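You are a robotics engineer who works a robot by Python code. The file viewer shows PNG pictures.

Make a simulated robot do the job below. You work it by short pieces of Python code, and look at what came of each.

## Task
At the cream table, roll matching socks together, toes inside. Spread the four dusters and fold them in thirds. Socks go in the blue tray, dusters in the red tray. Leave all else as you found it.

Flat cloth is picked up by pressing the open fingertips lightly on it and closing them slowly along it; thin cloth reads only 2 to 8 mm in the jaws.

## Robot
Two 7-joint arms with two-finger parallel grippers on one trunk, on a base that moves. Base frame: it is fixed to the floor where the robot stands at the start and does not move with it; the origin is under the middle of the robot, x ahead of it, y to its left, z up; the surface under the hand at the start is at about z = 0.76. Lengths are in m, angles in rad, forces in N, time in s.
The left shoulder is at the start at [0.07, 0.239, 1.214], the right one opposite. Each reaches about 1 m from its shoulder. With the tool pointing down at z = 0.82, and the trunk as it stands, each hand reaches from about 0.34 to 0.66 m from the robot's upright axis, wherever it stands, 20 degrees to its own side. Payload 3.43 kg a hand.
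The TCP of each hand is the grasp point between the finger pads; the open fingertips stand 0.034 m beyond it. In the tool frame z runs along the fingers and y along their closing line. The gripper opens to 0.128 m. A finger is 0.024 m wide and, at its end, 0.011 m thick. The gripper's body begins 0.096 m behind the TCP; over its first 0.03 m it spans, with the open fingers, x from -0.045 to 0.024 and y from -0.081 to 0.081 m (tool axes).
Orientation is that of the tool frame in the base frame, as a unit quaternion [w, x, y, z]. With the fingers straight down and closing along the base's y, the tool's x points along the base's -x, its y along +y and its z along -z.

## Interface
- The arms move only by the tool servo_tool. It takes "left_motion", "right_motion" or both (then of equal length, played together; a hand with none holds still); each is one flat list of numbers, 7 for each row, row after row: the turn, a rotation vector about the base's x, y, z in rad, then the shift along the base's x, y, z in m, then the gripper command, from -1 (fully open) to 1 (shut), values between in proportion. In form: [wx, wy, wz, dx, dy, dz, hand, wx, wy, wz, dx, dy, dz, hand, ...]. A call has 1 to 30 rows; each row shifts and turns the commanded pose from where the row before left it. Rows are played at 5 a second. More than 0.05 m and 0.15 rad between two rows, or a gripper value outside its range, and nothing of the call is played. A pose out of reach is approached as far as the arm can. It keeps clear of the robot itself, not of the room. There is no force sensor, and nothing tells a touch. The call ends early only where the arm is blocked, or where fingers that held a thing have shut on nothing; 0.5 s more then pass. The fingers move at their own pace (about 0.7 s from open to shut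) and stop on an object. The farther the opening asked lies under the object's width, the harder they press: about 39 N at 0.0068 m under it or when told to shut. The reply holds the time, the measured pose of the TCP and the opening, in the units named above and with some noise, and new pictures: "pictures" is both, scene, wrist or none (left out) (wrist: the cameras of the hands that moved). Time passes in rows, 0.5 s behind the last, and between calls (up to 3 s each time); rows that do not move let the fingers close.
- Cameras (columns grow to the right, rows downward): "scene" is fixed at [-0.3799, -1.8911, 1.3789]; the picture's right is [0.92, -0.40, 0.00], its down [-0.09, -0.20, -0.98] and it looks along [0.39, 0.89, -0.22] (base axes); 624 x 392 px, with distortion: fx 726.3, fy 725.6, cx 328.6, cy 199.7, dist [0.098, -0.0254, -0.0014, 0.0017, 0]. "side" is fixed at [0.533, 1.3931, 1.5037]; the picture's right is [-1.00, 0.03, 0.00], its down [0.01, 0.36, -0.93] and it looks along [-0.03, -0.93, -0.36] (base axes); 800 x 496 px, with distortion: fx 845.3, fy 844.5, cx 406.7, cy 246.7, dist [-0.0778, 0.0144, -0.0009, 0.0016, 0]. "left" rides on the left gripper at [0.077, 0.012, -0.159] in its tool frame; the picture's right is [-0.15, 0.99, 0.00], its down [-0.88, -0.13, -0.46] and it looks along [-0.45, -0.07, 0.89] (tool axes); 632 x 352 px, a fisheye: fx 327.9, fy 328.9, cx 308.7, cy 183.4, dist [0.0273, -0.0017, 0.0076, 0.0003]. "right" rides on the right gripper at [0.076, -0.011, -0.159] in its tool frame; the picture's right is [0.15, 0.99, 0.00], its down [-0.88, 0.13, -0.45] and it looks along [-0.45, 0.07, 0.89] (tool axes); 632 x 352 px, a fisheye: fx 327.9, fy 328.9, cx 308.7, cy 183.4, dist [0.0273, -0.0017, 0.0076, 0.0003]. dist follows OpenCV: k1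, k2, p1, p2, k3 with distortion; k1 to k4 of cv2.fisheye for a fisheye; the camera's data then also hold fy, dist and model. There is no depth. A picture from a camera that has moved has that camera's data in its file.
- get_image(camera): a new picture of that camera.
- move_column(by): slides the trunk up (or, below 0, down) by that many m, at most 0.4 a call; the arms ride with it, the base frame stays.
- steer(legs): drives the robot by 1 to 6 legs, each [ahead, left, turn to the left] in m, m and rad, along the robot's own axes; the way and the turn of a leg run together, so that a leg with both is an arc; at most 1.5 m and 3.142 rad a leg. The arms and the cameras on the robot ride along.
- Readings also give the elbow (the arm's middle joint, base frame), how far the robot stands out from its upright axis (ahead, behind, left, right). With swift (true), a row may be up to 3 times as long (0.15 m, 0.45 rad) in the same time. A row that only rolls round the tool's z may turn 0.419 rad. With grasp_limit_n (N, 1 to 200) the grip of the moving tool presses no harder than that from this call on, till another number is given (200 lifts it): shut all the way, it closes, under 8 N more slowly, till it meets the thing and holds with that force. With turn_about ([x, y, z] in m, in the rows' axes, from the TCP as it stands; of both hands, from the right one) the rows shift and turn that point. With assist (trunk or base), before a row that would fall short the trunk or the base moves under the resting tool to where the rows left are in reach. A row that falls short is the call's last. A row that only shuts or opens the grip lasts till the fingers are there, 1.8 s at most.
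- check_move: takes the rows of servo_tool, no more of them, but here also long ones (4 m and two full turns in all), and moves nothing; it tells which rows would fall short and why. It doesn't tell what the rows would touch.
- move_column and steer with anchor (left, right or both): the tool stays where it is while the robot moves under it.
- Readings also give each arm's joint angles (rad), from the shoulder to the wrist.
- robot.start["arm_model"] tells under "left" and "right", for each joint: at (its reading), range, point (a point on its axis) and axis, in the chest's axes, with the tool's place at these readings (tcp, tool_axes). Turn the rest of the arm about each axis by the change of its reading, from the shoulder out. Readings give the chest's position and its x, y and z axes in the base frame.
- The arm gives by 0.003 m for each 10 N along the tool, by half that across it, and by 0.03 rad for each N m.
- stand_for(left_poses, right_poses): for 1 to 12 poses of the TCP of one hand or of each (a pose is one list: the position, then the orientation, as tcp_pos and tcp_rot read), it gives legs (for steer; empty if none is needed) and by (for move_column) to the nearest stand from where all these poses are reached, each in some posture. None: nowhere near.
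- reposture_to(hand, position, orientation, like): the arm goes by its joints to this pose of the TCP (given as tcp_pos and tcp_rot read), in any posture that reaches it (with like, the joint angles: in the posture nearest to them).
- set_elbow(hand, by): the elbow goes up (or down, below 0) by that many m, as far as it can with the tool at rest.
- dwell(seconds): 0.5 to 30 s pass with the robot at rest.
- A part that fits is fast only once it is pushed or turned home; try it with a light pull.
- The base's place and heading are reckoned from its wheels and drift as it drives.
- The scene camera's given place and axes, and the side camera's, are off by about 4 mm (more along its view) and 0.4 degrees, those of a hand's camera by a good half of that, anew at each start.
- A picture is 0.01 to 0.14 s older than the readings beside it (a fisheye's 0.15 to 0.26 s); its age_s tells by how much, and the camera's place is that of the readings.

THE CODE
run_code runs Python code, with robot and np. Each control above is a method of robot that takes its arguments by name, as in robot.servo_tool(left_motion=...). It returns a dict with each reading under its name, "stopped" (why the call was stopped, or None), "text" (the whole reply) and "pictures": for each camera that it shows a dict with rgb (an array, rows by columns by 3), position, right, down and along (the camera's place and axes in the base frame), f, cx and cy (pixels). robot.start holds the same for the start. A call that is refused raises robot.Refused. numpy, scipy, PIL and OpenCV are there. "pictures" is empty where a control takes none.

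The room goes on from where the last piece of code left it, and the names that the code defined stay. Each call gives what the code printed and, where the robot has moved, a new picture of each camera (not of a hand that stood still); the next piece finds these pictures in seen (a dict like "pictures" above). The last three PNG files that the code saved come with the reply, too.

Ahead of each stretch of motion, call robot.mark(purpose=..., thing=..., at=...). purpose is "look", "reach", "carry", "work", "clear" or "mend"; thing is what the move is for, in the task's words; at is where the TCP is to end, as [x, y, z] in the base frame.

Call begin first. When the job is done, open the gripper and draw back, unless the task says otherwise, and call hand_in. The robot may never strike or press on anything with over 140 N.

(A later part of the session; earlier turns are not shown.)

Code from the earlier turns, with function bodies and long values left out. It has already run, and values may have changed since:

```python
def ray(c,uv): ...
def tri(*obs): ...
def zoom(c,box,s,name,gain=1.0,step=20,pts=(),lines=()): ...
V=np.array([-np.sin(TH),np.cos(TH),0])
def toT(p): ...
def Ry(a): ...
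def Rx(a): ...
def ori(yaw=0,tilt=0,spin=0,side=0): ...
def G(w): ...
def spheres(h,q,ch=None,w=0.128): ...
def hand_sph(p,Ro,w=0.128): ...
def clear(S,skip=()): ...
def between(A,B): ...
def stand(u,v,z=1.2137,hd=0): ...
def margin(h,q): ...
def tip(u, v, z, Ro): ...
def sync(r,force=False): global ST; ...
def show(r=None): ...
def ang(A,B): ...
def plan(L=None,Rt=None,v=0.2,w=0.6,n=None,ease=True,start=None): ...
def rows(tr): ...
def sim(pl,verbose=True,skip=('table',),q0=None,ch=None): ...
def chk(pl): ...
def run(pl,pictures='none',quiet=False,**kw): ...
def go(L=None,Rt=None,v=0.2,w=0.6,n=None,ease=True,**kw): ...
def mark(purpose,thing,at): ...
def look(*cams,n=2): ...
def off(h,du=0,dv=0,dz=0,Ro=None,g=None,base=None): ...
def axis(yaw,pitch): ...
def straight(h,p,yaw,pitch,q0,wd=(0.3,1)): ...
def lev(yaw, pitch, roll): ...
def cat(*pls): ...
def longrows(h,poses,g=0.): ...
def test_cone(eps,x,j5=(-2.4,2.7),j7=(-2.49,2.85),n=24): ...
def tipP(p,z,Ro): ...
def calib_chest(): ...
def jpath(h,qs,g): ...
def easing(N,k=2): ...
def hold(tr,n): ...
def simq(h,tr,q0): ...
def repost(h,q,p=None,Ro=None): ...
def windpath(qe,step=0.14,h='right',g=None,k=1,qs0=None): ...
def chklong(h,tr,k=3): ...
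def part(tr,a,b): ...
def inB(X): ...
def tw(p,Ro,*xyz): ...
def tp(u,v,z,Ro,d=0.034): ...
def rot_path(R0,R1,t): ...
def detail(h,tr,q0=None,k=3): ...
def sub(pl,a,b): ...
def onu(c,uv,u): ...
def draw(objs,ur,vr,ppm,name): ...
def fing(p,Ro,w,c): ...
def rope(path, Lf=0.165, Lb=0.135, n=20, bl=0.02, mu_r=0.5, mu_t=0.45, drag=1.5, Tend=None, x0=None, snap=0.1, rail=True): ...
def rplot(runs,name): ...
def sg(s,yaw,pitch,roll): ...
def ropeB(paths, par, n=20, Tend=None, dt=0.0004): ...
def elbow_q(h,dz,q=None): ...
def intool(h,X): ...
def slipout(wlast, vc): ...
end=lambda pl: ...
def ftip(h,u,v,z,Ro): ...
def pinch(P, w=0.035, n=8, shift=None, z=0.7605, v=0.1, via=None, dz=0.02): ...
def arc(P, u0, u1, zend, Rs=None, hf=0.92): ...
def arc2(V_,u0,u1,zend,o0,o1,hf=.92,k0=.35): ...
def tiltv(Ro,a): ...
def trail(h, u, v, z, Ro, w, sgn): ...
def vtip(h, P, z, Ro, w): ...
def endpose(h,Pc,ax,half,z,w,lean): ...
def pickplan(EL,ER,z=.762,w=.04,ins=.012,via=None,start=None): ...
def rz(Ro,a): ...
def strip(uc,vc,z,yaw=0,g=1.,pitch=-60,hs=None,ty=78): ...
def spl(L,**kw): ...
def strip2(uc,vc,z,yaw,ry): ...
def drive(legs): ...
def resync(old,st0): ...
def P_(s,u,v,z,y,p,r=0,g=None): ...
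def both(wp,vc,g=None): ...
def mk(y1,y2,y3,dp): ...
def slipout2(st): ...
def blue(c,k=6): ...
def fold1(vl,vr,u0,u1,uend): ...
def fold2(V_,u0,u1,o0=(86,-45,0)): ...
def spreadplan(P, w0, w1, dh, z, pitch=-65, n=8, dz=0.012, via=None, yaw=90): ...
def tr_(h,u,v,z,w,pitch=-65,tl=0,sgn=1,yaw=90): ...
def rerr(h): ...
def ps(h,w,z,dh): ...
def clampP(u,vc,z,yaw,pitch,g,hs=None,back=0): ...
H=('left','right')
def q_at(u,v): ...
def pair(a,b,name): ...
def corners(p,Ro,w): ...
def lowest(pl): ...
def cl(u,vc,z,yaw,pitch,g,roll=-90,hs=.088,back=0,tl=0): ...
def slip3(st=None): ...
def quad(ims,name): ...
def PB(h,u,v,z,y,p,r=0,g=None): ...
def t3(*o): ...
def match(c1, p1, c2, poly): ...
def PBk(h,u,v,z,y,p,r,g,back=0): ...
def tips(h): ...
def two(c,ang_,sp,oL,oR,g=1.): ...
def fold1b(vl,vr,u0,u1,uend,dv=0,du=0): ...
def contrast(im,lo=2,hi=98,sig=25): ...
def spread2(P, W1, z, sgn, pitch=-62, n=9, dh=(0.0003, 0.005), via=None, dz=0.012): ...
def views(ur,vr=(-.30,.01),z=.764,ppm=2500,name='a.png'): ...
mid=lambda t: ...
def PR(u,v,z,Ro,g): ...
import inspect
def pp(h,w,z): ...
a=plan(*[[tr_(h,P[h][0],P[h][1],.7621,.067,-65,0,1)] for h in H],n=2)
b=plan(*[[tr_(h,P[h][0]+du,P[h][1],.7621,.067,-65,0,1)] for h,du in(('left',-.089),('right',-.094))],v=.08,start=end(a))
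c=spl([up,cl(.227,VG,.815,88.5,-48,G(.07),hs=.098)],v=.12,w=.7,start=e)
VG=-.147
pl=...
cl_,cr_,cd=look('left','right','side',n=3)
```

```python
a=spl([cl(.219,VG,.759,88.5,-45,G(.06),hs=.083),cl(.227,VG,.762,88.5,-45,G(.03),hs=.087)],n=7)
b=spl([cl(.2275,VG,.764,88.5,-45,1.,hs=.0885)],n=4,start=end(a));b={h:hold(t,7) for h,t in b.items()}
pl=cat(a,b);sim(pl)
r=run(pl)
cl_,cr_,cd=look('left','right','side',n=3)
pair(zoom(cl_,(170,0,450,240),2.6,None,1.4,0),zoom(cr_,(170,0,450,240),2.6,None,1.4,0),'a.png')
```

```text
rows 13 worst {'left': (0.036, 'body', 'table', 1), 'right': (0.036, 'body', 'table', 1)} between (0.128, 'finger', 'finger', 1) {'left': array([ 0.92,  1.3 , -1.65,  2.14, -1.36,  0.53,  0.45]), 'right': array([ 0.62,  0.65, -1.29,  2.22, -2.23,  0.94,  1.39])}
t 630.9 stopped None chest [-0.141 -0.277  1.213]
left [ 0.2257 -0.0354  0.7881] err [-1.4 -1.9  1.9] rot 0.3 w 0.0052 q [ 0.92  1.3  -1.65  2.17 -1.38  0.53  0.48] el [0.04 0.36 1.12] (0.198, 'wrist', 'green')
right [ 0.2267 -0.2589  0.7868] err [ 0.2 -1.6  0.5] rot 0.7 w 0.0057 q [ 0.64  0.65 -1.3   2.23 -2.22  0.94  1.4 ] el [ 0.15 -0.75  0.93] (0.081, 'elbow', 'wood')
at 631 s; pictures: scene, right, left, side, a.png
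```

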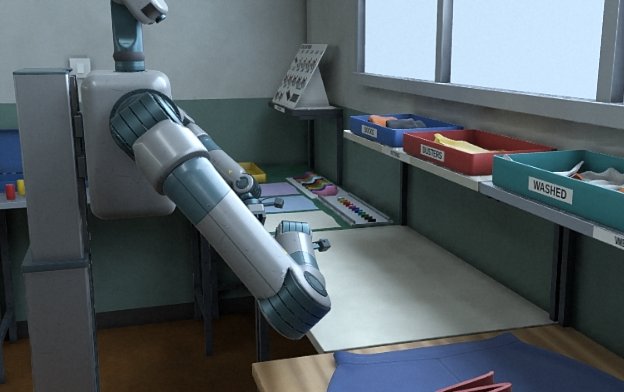

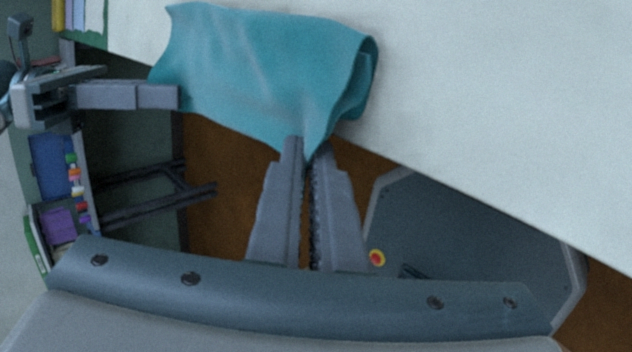

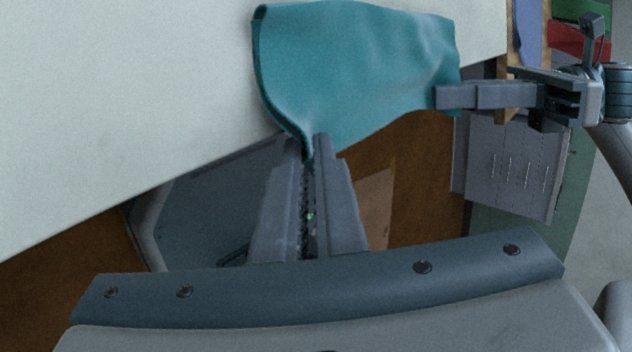

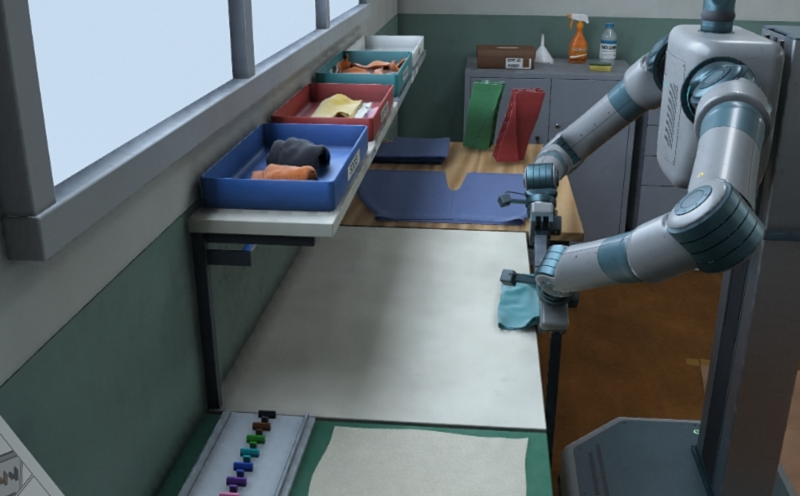

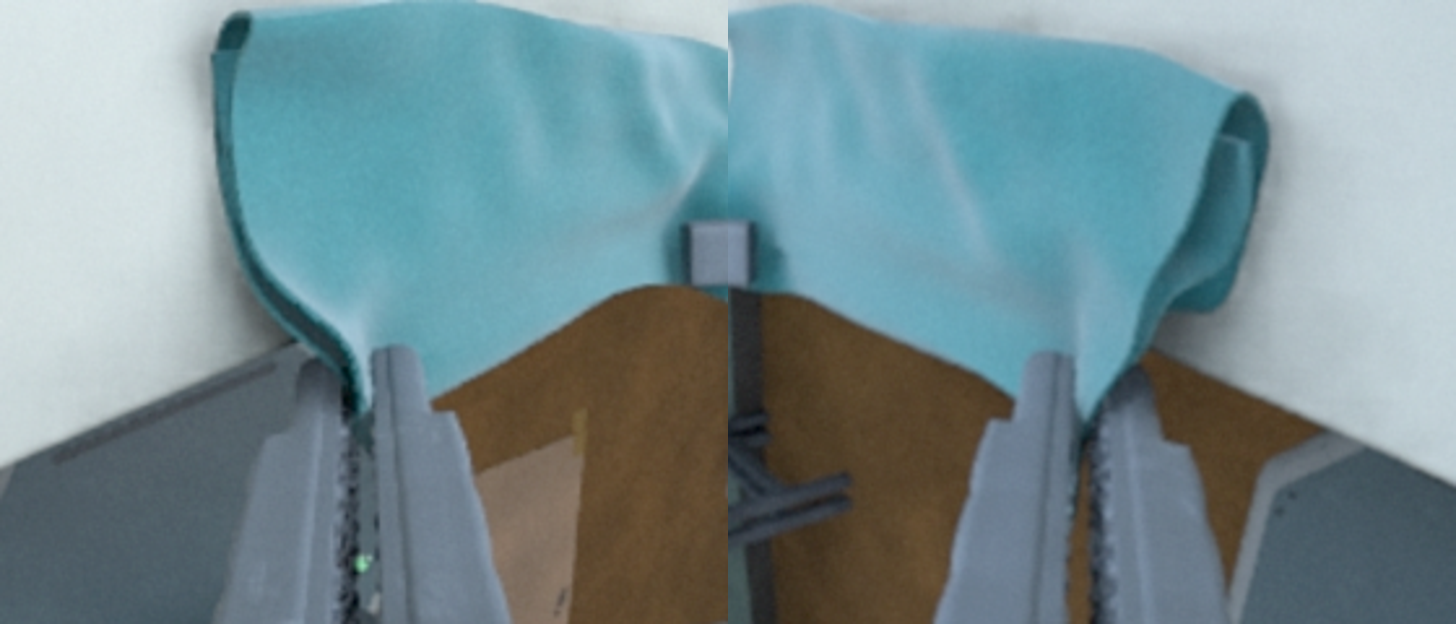

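```python
cl_,cr_,cd,cs=look('left','right','side','scene',n=8)
pair(zoom(cr_,(280,20,400,180),6,None,1.5,0),zoom(cl_,(380,0,480,140),7,None,1.3,0),'a.png')
pair(zoom(cl_,(235,20,355,180),6,None,1.5,0),zoom(cr_,(130,0,230,140),7,None,1.3,0),'b.png')
```

```text
at 631 s; pictures: a.png, b.png
```

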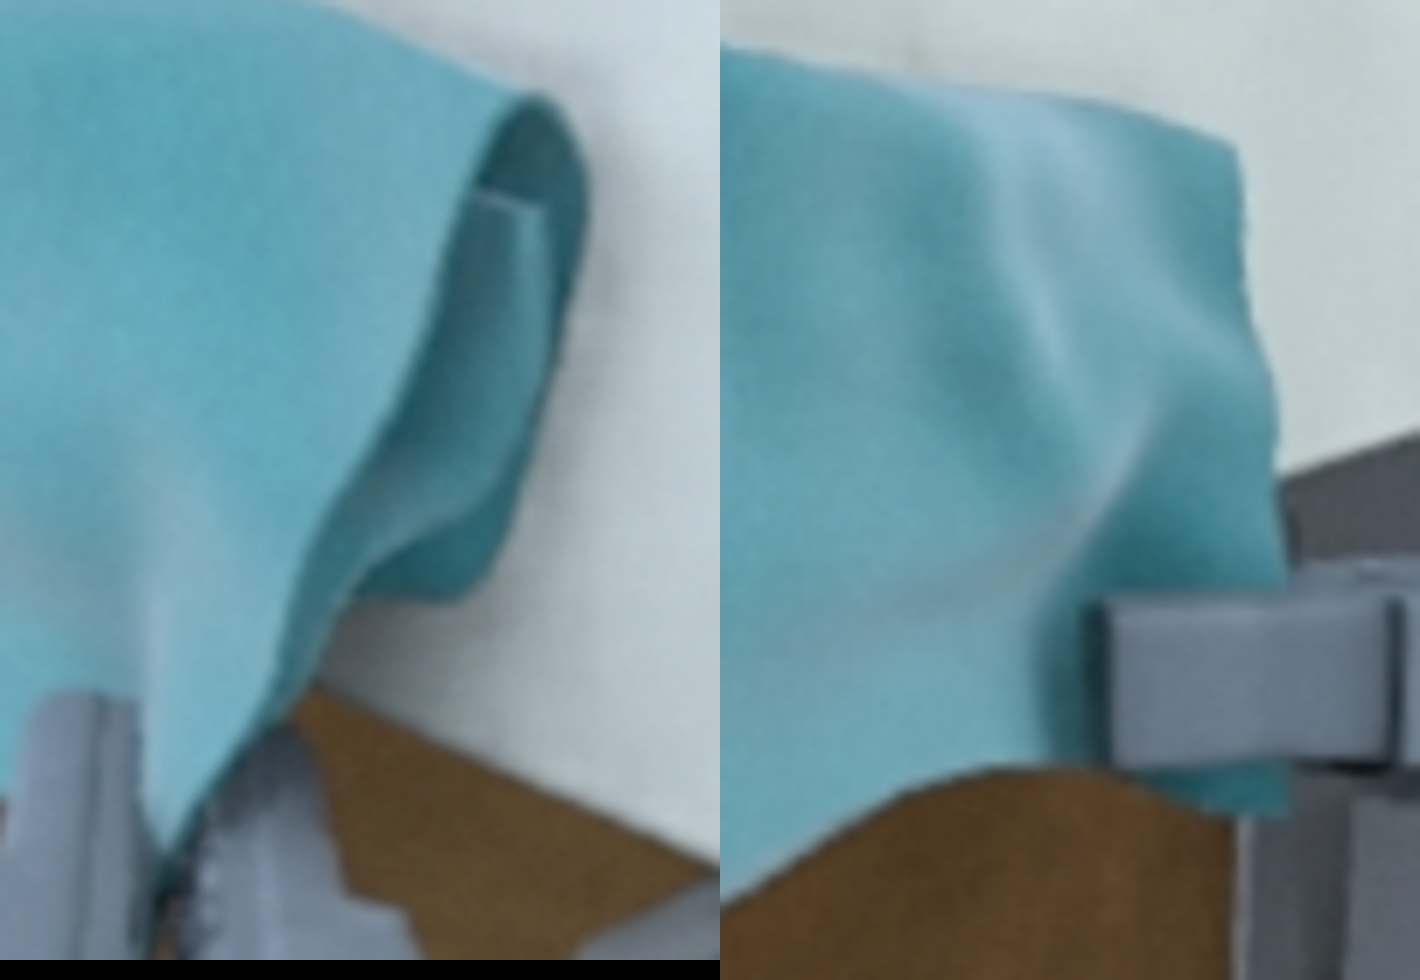

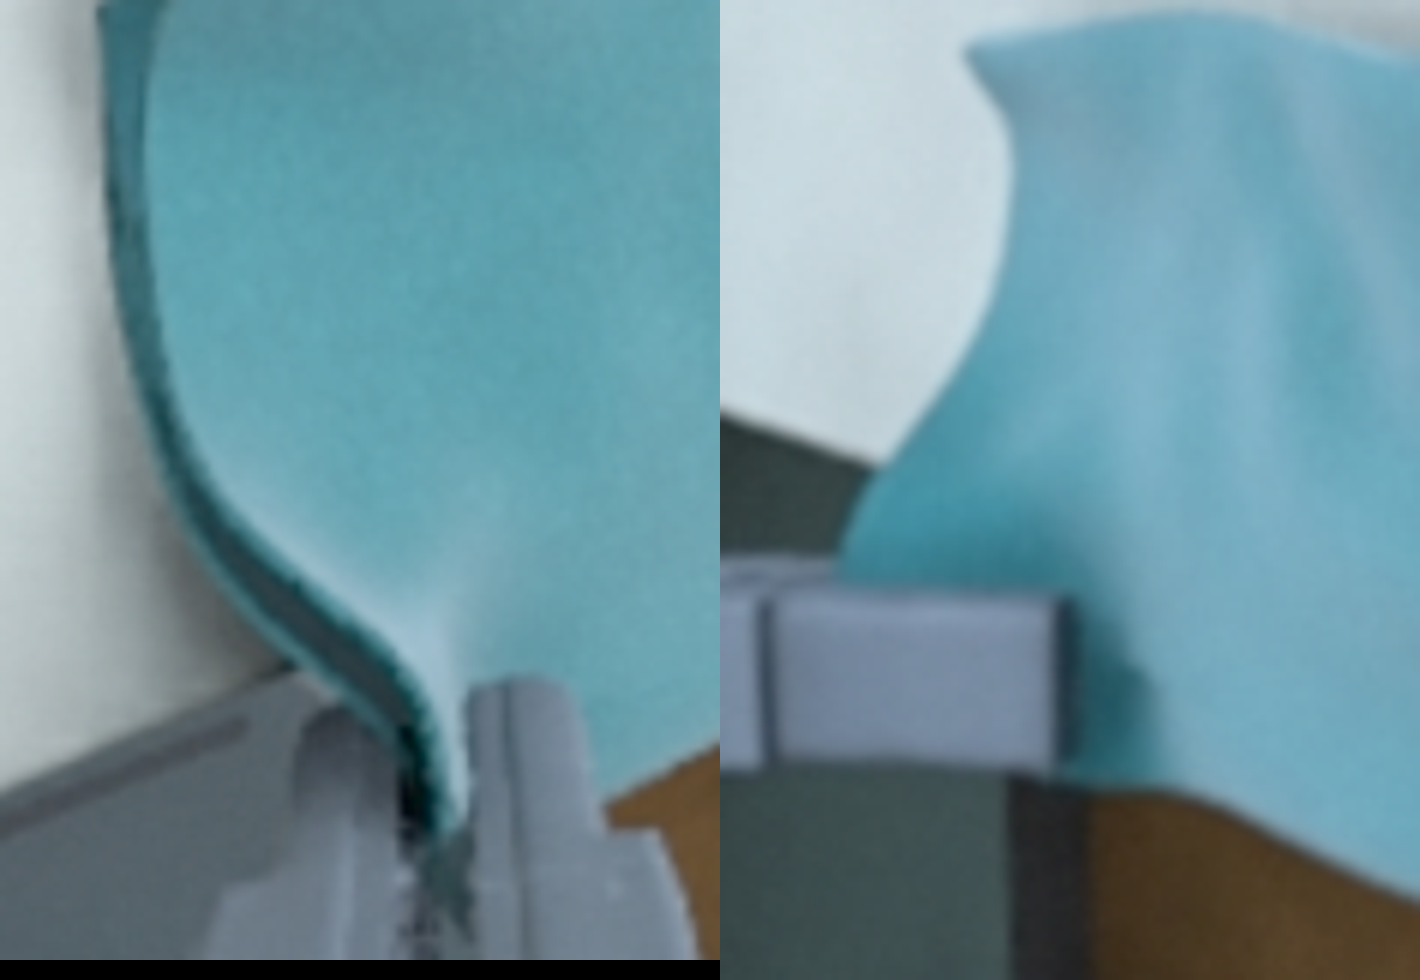

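```python
hs=.0885;VT=-.353
pl=spl([cl(.236,VG,.80,88.5,-45,1.,hs=hs),cl(.252,VG-.002,.835,88.3,-45,1.,hs=hs,tl=-1)],v=.1);sim(pl)
mark('carry','teal duster',cl(.64,VT,1.133,85,-55,1.,hs=hs,tl=-4)[0][0])
r=run(pl)
cl_,cr_,cd=look('left','right','side',n=4)
pair(zoom(cl_,(170,0,450,240),2.6,None,1.4,0),zoom(cr_,(170,0,450,240),2.6,None,1.4,0),'a.png')
zoom(cd,(470,255,580,345),8,'b.png',1.3,0);
```

```text
rows 5 worst {'left': (0.053, 'body', 'table', 1), 'right': (0.054, 'body', 'table', 1)} between (0.192, 'finger', 'finger', 1) {'left': array([ 1.04,  1.34, -1.58,  2.22, -1.33,  0.65,  0.56]), 'right': array([ 0.76,  0.65, -1.24,  2.3 , -2.13,  1.03,  1.47])}
t 632.6 stopped None chest [-0.14  -0.277  1.214]
left [ 0.2499 -0.0369  0.8596] err [-1.2 -1.5  2.4] rot 0.2 w 0.0034 q [ 1.02  1.35 -1.56  2.24 -1.35  0.65  0.58] el [0.04 0.37 1.15] (0.232, 'body', 'green')
right [ 0.2514 -0.2611  0.8583] err [ 0.8 -1.7  1. ] rot 0.6 w 0.0052 q [ 0.76  0.65 -1.24  2.31 -2.12  1.04  1.47] el [ 0.18 -0.75  0.96] (0.112, 'elbow', 'wood')
at 633 s; pictures: scene, right, left, side, a.png, b.png
```

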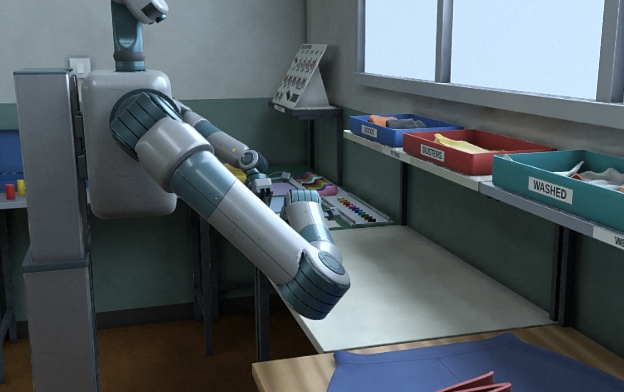

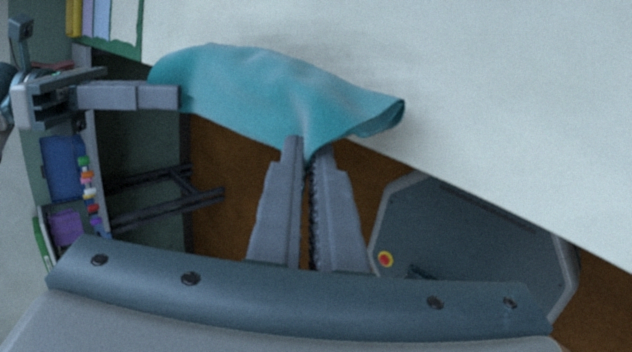

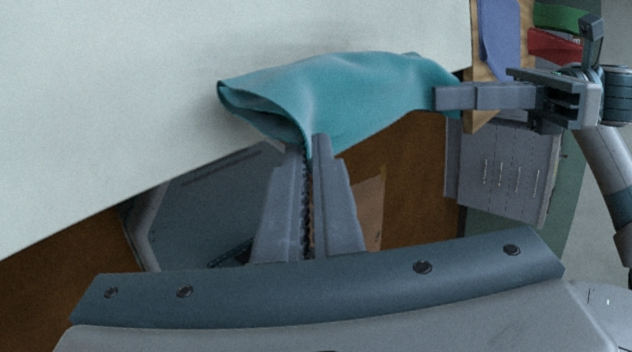

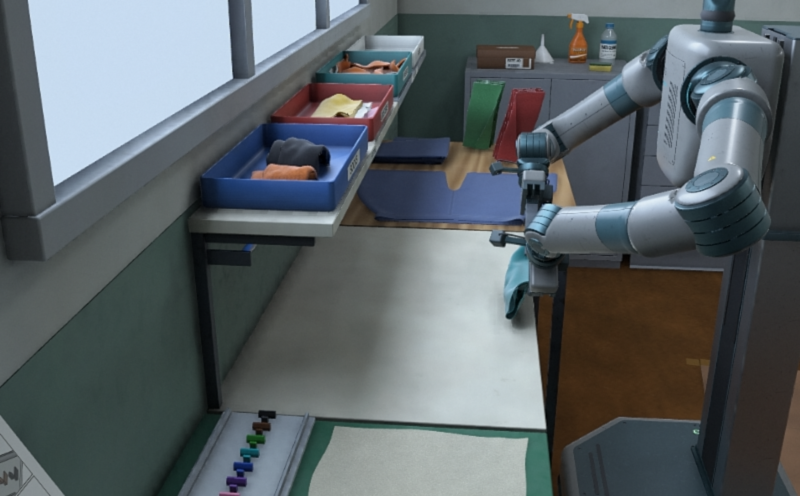

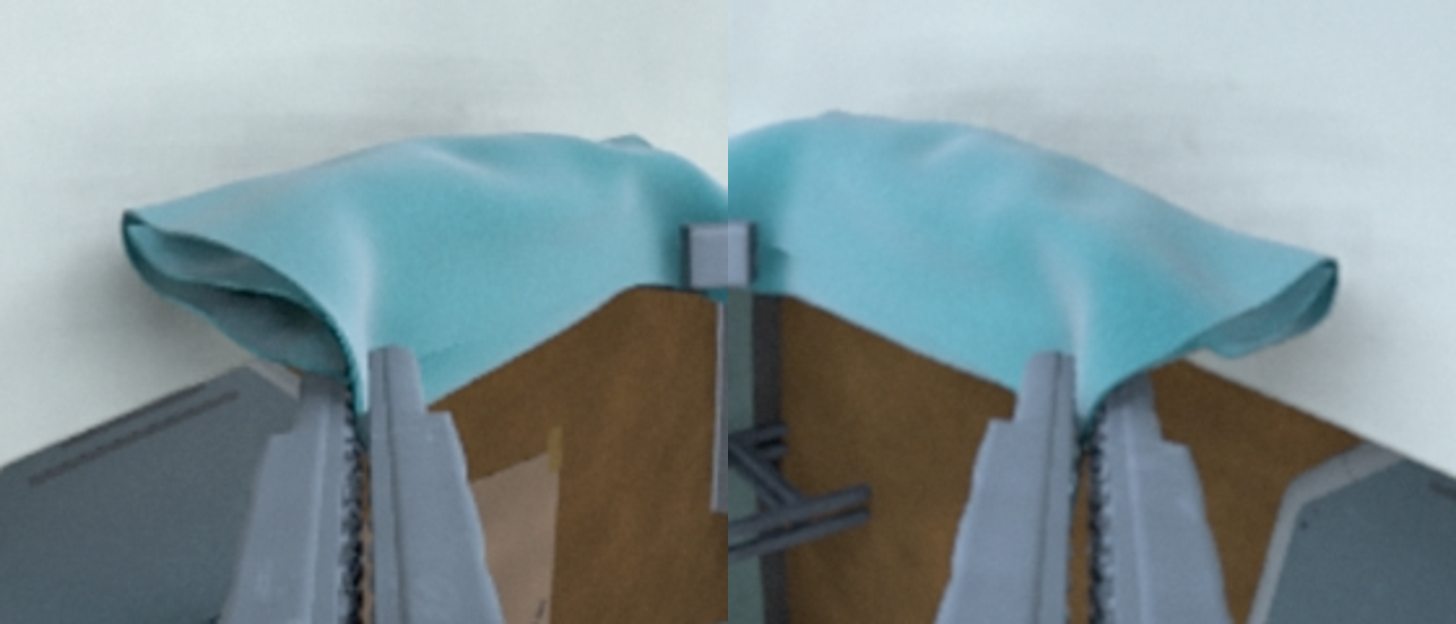

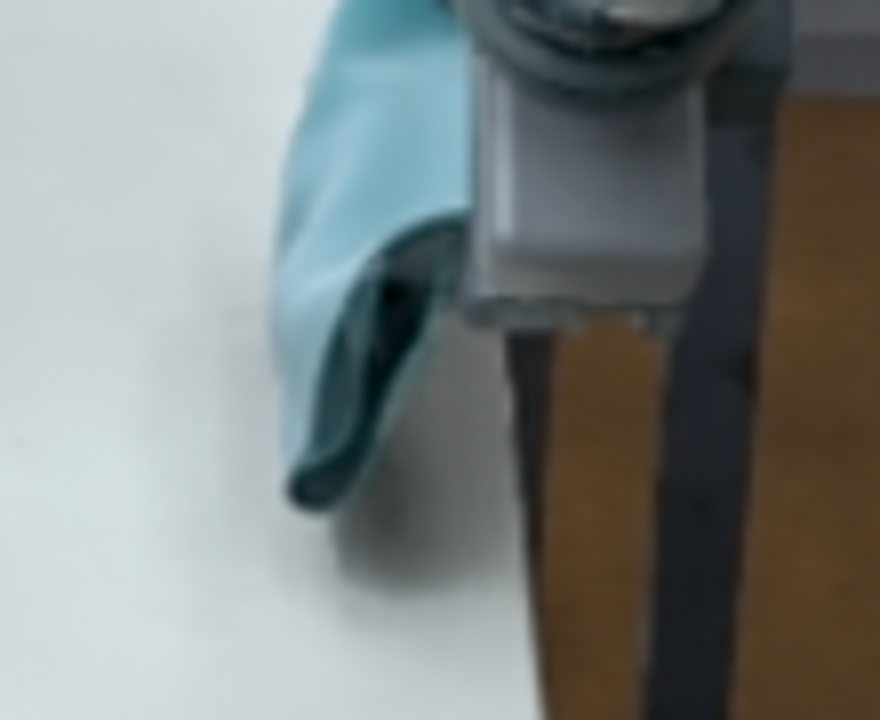

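```python
pl=spl([cl(.285,VG-.01,.90,88,-45,1.,hs=hs,tl=-3),cl(.40,-.245,1.17,87,-46,1.,hs=hs,tl=-8),cl(.53,-.33,1.28,86,-48,1.,hs=hs,tl=-12),cl(.66,VT,1.268,85,-50,1.,hs=hs,tl=-17)],v=.17)
sim(pl);Q=detail('right',pl['right'],k=4);Q=detail('left',pl['left'],k=4);chk(pl);
```

```text
rows 22 worst {'left': (0.052, 'cam', 'win', 22), 'right': (0.052, 'cam', 'win', 22)} between (0.186, 'finger', 'finger', 20) {'left': array([ 1.82,  0.35, -1.31,  0.99, -1.22,  1.29,  0.68]), 'right': array([ 1.67,  0.47, -0.91,  0.95, -1.44,  1.58,  0.53])}
0 [ 0.76  0.65 -1.24  2.31 -2.12  1.04  1.47] el [ 0.18 -0.75  0.96] (0.112, 'elbow', 'wood') (0.117, 'body', 'table')
4 [ 0.97  0.66 -1.12  2.32 -1.9   1.13  1.5 ] el [ 0.22 -0.76  1.03] (0.176, 'elbow', 'wood') (0.174, 'cam', 'shelf')
8 [ 1.21  0.7  -0.98  2.24 -1.6   1.23  1.46] el [ 0.25 -0.77  1.11] (0.206, 'fore', 'teal') (0.155, 'cam', 'rF')
12 [ 1.39  0.72 -0.87  2.03 -1.37  1.36  1.31] el [ 0.26 -0.78  1.18] (0.196, 'fore', 'teal') (0.186, 'body', 'rF')
16 [ 1.56  0.68 -0.83  1.64 -1.29  1.55  1.05] el [ 0.27 -0.77  1.23] (0.198, 'fore', 'teal') (0.195, 'body', 'rF')
20 [ 1.64  0.55 -0.88  1.19 -1.39  1.6   0.7 ] el [ 0.3  -0.72  1.26] (0.162, 'fore', 'win') (0.098, 'cam', 'win')
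22 [ 1.67  0.47 -0.91  0.95 -1.44  1.58  0.53] el [ 0.31 -0.69  1.27] (0.117, 'fore', 'win') (0.052, 'cam', 'win')
0 [ 1.02  1.35 -1.56  2.24 -1.35  0.65  0.58] el [0.04 0.37 1.15] (0.21, 'fore', 'table') (0.118, 'body', 'table')
4 [ 1.22  1.31 -1.44  2.25 -1.26  0.82  0.73] el [0.06 0.37 1.17] (0.23, 'fore', 'shelf') (0.173, 'cam', 'shelf')
8 [ 1.47  1.18 -1.32  2.2  -1.18  1.    0.96] el [0.12 0.35 1.2 ] (0.22, 'fore', 'bF') (0.154, 'cam', 'bF')
12 [ 1.67  0.97 -1.26  2.02 -1.13  1.14  1.08] el [0.19 0.3  1.25] (0.246, 'fore', 'bF') (0.185, 'body', 'bF')
16 [ 1.82  0.69 -1.27  1.66 -1.14  1.25  1.06] el [0.27 0.21 1.31] (0.262, 'fore', 'win') (0.195, 'body', 'bF')
20 [ 1.83  0.45 -1.3   1.22 -1.2   1.28  0.83] el [0.31 0.12 1.32] (0.161, 'fore', 'win') (0.098, 'cam', 'win')
22 [ 1.82  0.35 -1.31  0.99 -1.22  1.29  0.68] el [0.33 0.08 1.32] (0.117, 'fore', 'win') (0.052, 'cam', 'win')
every row is in reach
at 633 s; pictures: scene, side
```

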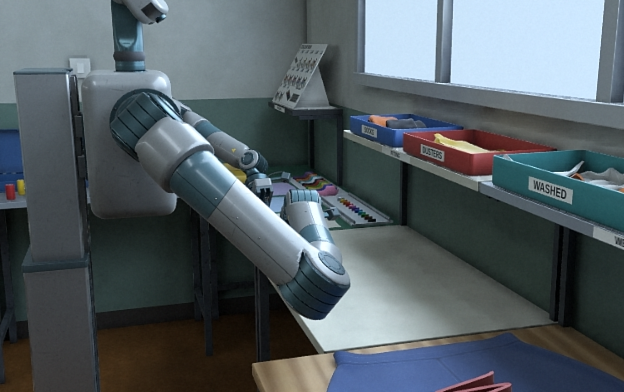

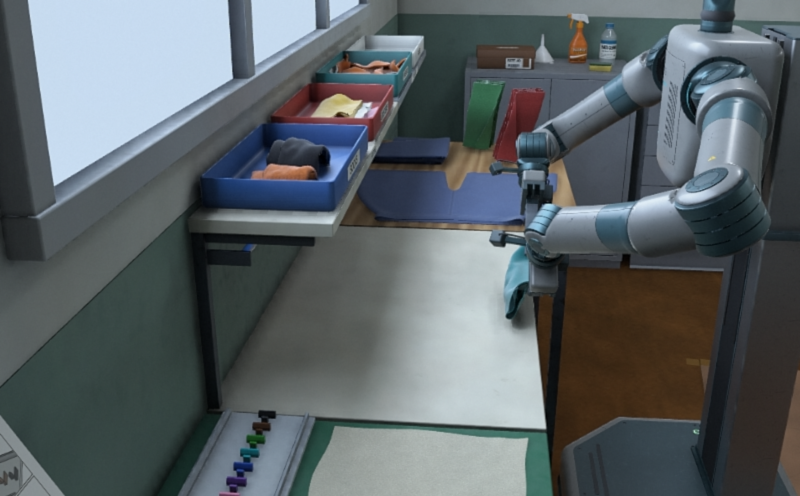

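```python
r=run(pl)
cl_,cr_,cd,cs=look('left','right','side','scene',n=4)
pair(zoom(cl_,(100,0,520,300),1.8,None,1.3,0),zoom(cr_,(100,0,520,300),1.8,None,1.3,0),'a.png')
pair(zoom(cd,(260,0,420,140),5,None,1.3,10),zoom(cs,(390,50,530,190),5,None,1.3,10),'b.png')
```

```text
t 638.0 stopped None chest [-0.137 -0.279  1.214]
left [ 0.6493 -0.2454  1.2933] err [-1.5 -3.7  2.7] rot 0.3 w 0.0034 q [ 1.83  0.37 -1.31  1.04 -1.23  1.29  0.72] el [0.32 0.08 1.33] (0.059, 'cam', 'win')
right [ 0.6507 -0.4644  1.2916] err [ 0.4 -3.3  0.9] rot 0.3 w 0.0055 q [ 1.68  0.48 -0.91  0.98 -1.43  1.58  0.55] el [ 0.31 -0.7   1.27] (0.057, 'cam', 'win')
at 638 s; pictures: scene, right, left, side, a.png, b.png
```

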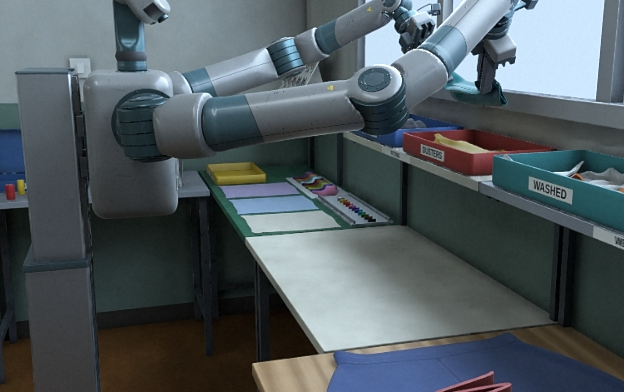

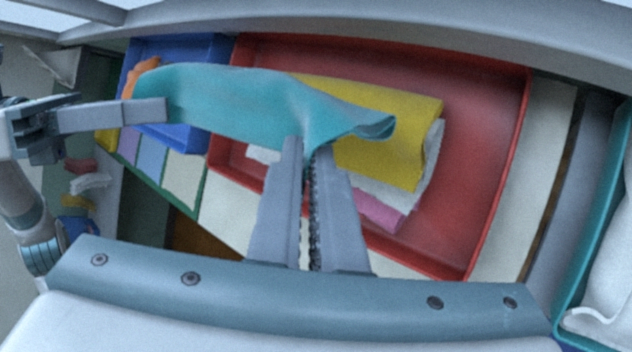

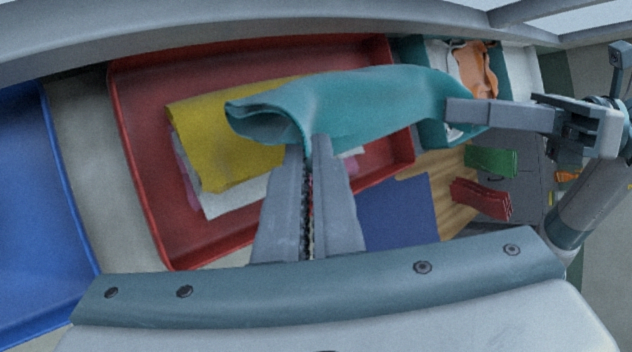

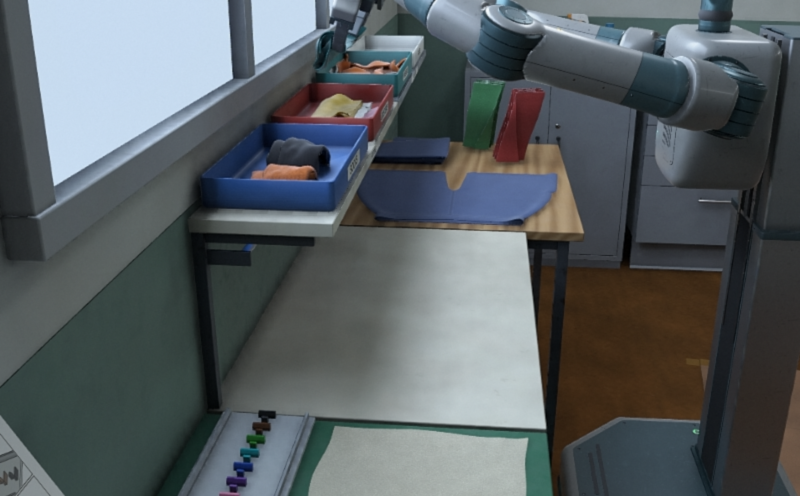

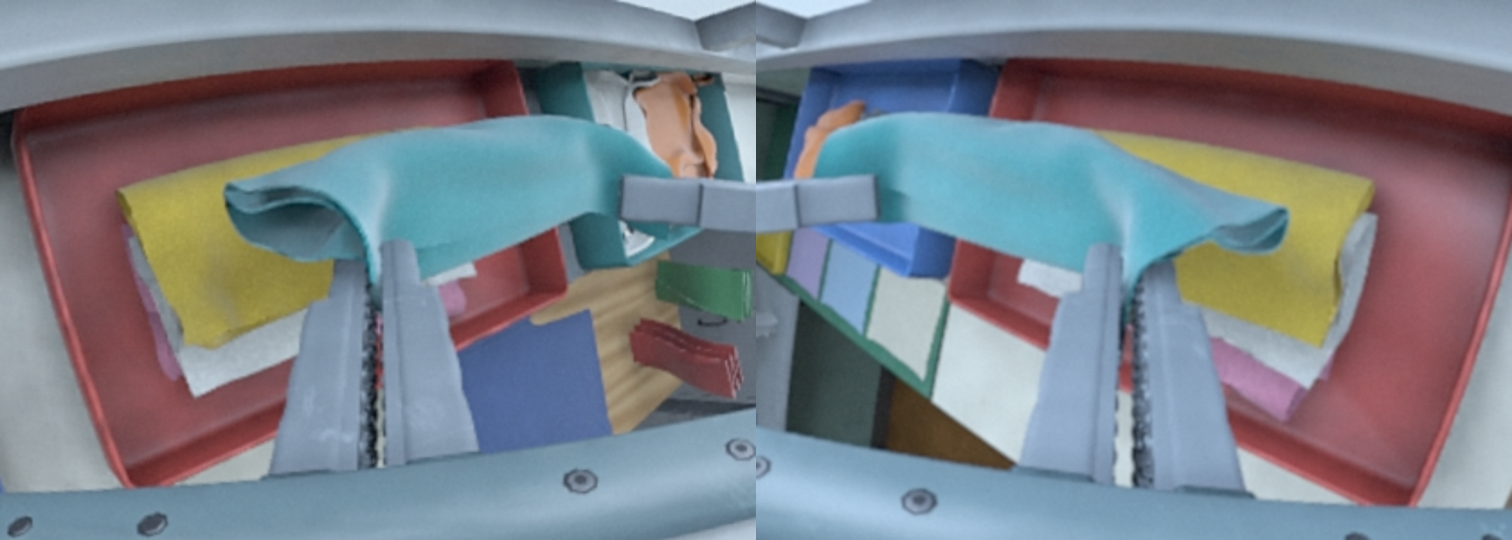

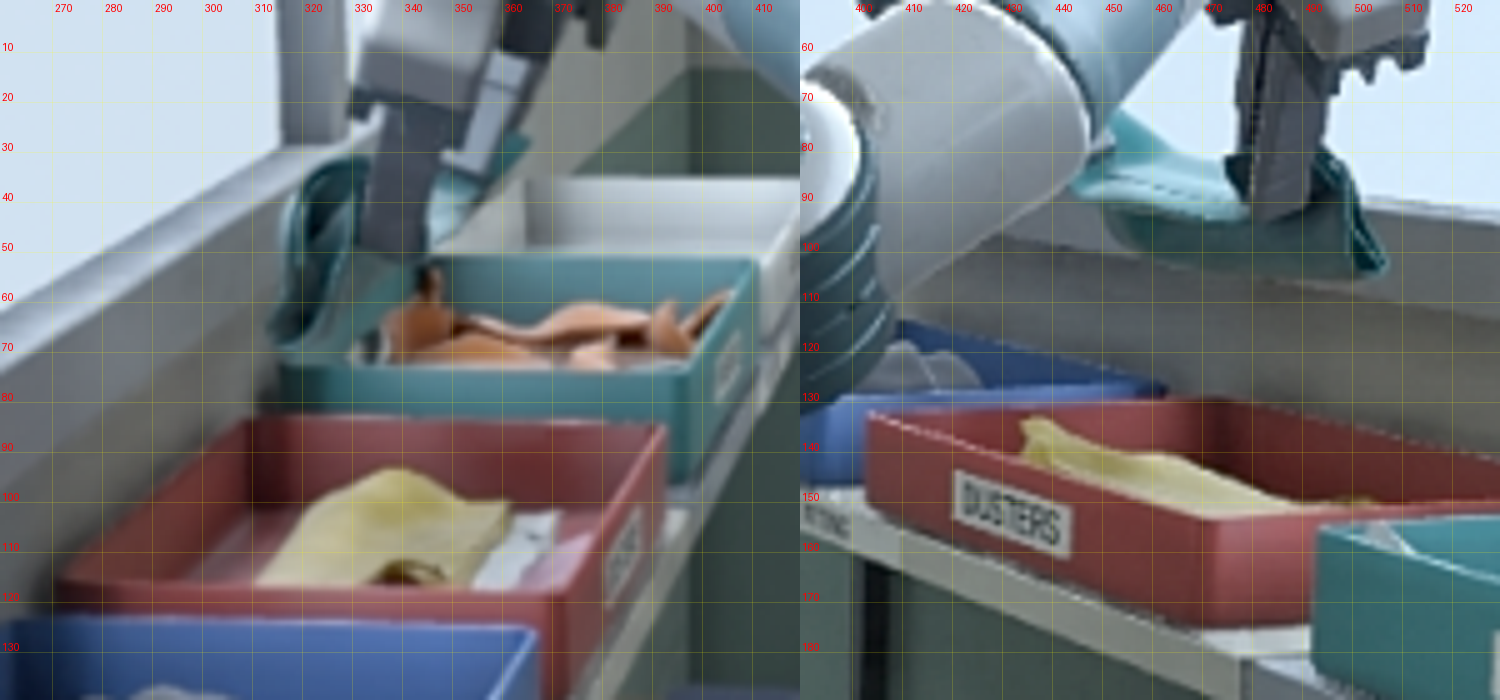

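```python
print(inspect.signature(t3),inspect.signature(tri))
def onv(c,uv,v):
    d=ray(c,np.array(uv,float));p=np.asarray(c['position']);t=(v-toT(p)[1])/(d@V);return toT(p+d*t).round(3)
for v in(-.3,-.35,-.42,-.47): print('hump',v,onv(cd,(338,94),v))
print('yellow near right',onv(cd,(361,100),-.47),'grey near right',onv(cd,(370,102),-.475),'curl',onv(cd,(340,111.5),-.235))
print('teal low left',onv(cd,(315,68),-.235))
def z2(c,x,y,x0): return (100+(x-x0)/1.8,y/1.8)
def tt(c1,p1,c2,p2):
    A=np.zeros((3,3));b=np.zeros(3)
    for c,p in((c1,p1),(c2,p2)):
        d=ray(c,np.array(p,float));d=d/np.linalg.norm(d);M=np.eye(3)-np.outer(d,d);A+=M;b+=M@np.asarray(c['position'])
    return toT(np.linalg.solve(A,b)).round(3)
print('teal low left',tt(cl_,z2(cl_,226,187,0),cd,(314.5,68)))
print('teal low right',tt(cr_,z2(cr_,1288,212,756),cs,(506,102)))
print('yel far left',tt(cl_,z2(cl_,118,190,0),cd,(309,119)))
print('yel near right',tt(cr_,z2(cr_,1328,346,756),cd,(361,100)))
print('grey near right',tt(cr_,z2(cr_,1315,388,756),cd,(370,102)))
L=[(.684,1.228,-52,-19),(.686,1.192,-53,-18),(.660,1.155,-54,-11),(.632,1.129,-55,-4)]
pl=spl([cl(u,VT,z,85,p,1.,hs=hs,tl=t) for u,z,p,t in L],v=.08);sim(pl);print(lowest(pl))
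Q=detail('right',pl['right'],k=2)
```

```text
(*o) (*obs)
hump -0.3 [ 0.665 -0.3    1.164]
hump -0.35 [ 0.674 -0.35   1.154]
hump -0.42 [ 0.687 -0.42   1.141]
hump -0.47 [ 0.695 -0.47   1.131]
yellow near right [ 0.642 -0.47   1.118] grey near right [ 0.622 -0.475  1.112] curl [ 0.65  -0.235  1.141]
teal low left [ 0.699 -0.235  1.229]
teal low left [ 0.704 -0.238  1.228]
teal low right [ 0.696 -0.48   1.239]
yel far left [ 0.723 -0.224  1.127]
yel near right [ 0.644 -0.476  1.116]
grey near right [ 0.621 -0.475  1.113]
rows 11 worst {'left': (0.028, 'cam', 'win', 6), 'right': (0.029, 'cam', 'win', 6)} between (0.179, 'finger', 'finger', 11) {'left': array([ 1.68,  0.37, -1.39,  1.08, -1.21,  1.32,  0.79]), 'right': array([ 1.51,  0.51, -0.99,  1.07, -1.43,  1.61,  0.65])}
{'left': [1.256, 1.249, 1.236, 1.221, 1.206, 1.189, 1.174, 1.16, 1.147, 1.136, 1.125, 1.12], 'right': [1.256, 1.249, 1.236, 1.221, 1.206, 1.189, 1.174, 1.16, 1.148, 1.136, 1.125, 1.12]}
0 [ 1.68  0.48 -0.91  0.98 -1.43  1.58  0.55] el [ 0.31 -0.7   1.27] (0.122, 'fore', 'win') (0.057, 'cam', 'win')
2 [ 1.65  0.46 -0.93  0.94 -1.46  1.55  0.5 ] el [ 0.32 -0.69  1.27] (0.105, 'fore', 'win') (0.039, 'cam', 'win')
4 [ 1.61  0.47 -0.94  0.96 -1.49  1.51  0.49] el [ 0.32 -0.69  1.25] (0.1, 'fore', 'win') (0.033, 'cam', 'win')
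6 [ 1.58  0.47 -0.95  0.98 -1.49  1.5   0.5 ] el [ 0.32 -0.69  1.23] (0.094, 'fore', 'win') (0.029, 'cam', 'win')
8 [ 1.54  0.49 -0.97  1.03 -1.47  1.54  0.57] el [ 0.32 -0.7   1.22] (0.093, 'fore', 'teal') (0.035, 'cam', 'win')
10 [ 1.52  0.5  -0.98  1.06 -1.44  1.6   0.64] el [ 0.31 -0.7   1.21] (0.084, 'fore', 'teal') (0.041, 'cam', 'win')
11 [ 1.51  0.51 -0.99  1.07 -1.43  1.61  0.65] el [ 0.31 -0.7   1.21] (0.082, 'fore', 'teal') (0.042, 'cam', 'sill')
at 638 s; pictures: none, as the robot has not moved
```

```python
L=[(.683,1.228,-52,-19),(.686,1.186,-53,-18),(.665,1.152,-54,-11),(.635,1.129,-55,-4)]
pl=spl([cl(u,VT,z,85,p,1.,hs=hs,tl=t) for u,z,p,t in L],v=.075);sim(pl)
r=run(pl)
cl_,cr_,cd,cs=look('left','right','side','scene',n=4)
pair(zoom(cl_,(100,0,520,300),1.8,None,1.3,0),zoom(cr_,(100,0,520,300),1.8,None,1.3,0),'a.png')
pair(zoom(cd,(260,40,420,140),5,None,1.3,10),zoom(cs,(390,90,530,190),5,None,1.3,10),'b.png')
```

```text
rows 12 worst {'left': (0.027, 'cam', 'win', 7), 'right': (0.028, 'cam', 'win', 7)} between (0.179, 'finger', 'finger', 12) {'left': array([ 1.68,  0.36, -1.38,  1.07, -1.21,  1.32,  0.78]), 'right': array([ 1.52,  0.5 , -0.99,  1.05, -1.43,  1.61,  0.64])}
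t 641.3 stopped None chest [-0.137 -0.279  1.214]
left [ 0.631  -0.2474  1.1568] err [-0.7 -3.4  1.9] rot 0.1 w 0.0034 q [ 1.68  0.37 -1.38  1.1  -1.22  1.32  0.81] el [0.34 0.08 1.27] (0.034, 'finger', 'rF')
right [ 0.6324 -0.4615  1.1551] err [ 1.3 -2.8  0.1] rot 0.4 w 0.0057 q [ 1.52  0.51 -0.99  1.06 -1.42  1.62  0.65] el [ 0.31 -0.7   1.21] (0.036, 'finger', 'rF')
at 641 s; pictures: scene, right, left, side, a.png, b.png
```

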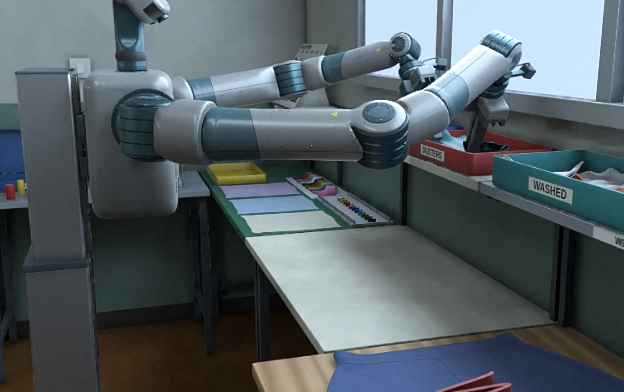

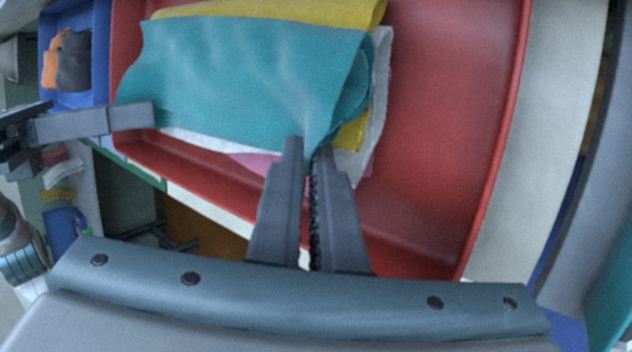

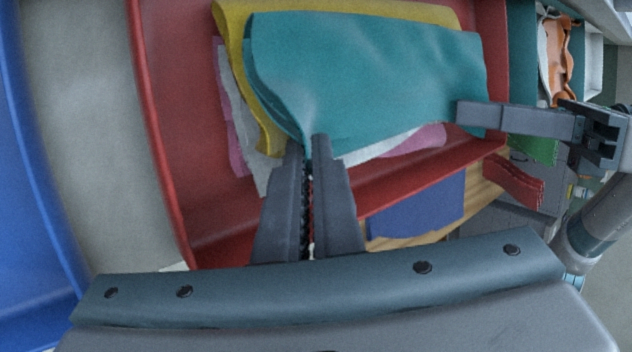

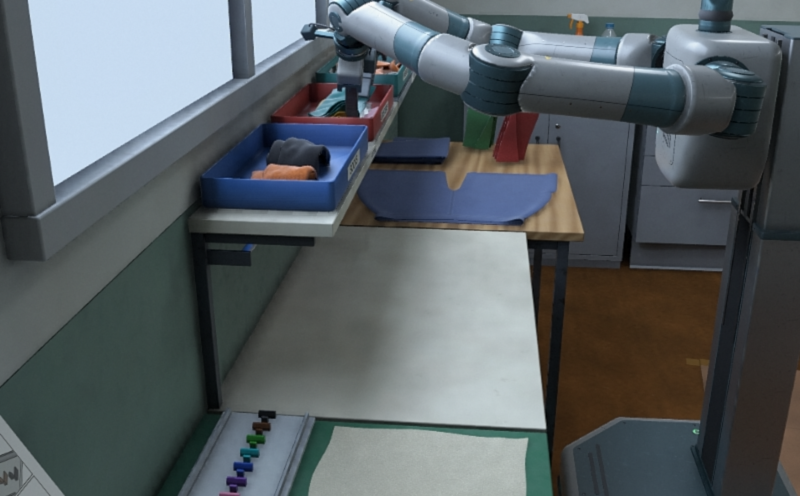

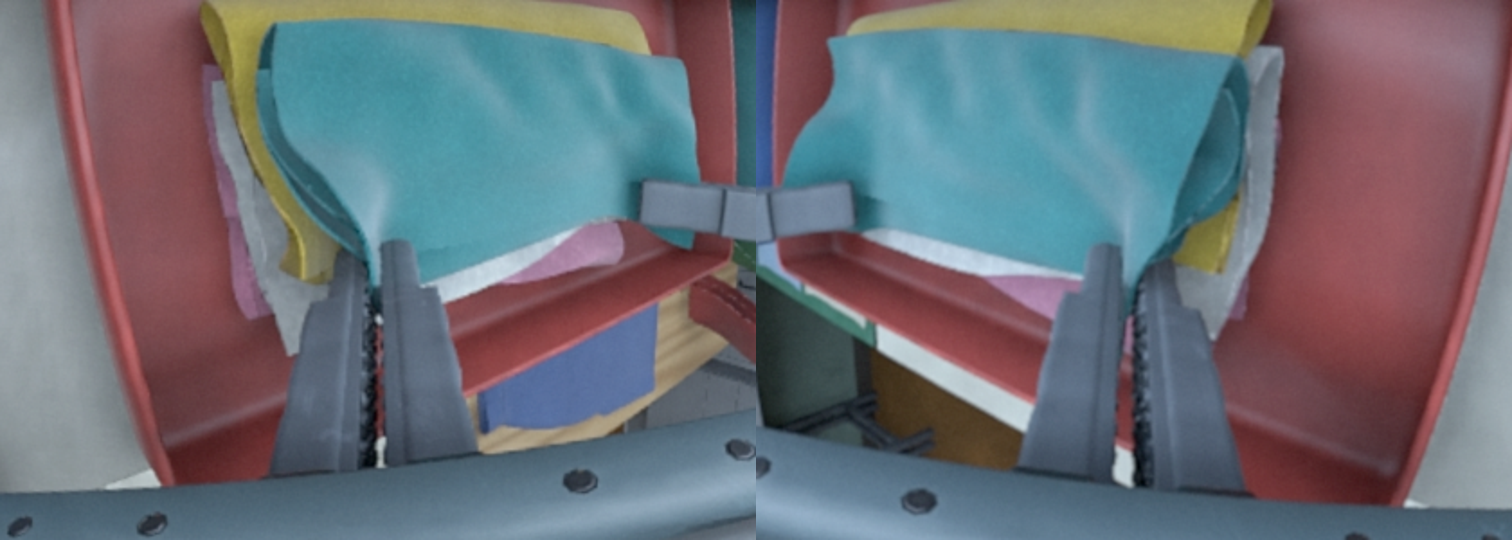

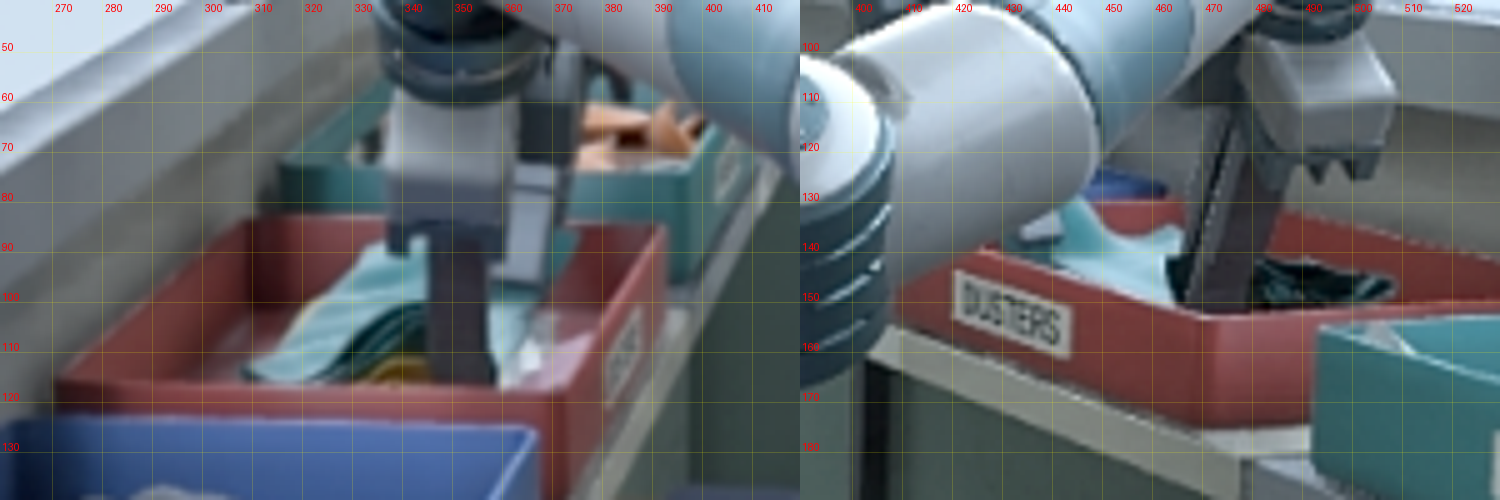

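```python
o=slip3()
a=plan([o[0][0]],[o[1][0]],n=3);a={h:hold(t,5) for h,t in a.items()}
fin=cl(.628,VT,1.21,86,-55,G(.034),hs=.125,tl=-10)
b=plan([o[0][1],fin[0]],[o[1][1],fin[1]],v=.07,start=end(a))
pl=cat(a,b);sim(pl);print(lowest(pl))
mark('clear','teal duster',fin[0][0])
r=run(pl)
cl_,cr_,cd,cs=look('left','right','side','scene',n=5)
pair(zoom(cl_,(100,0,520,300),1.8,None,1.3,0),zoom(cr_,(100,0,520,300),1.8,None,1.3,0),'a.png')
pair(zoom(cd,(260,40,420,140),5,None,1.3,10),zoom(cs,(390,90,530,190),5,None,1.3,10),'b.png')
views((.57,.79),(-.52,-.19),z=1.13,ppm=1700,name='c.png')
```

```text
rows 12 worst {'left': (0.02, 'finger', 'rL', 6), 'right': (0.038, 'finger', 'rF', 1)} between (0.156, 'finger', 'finger', 3) {'left': array([ 1.78,  0.44, -1.34,  1.13, -1.21,  1.37,  0.77]), 'right': array([ 1.62,  0.55, -0.96,  1.07, -1.41,  1.66,  0.6 ])}
{'left': [1.12, 1.12, 1.119, 1.119, 1.119, 1.122, 1.128, 1.136, 1.146, 1.157, 1.169, 1.183, 1.19], 'right': [1.12, 1.12, 1.119, 1.119, 1.119, 1.122, 1.128, 1.136, 1.146, 1.157, 1.169, 1.183, 1.19]}
t 645.1 stopped None chest [-0.137 -0.279  1.214]
left [ 0.6214 -0.2087  1.2374] err [-0.8 -1.2  2. ] rot 0.2 w 0.033 q [ 1.8   0.44 -1.37  1.15 -1.2   1.36  0.78] el [0.32 0.11 1.31] (0.068, 'cam', 'win')
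right [ 0.6222 -0.4968  1.2362] err [ 0.6 -1.5  0.7] rot 0.6 w 0.033 q [ 1.63  0.56 -0.96  1.08 -1.41  1.67  0.61] el [ 0.3  -0.72  1.25] (0.066, 'cam', 'win')
at 645 s; pictures: scene, right, left, side, a.png, b.png, c.png
```

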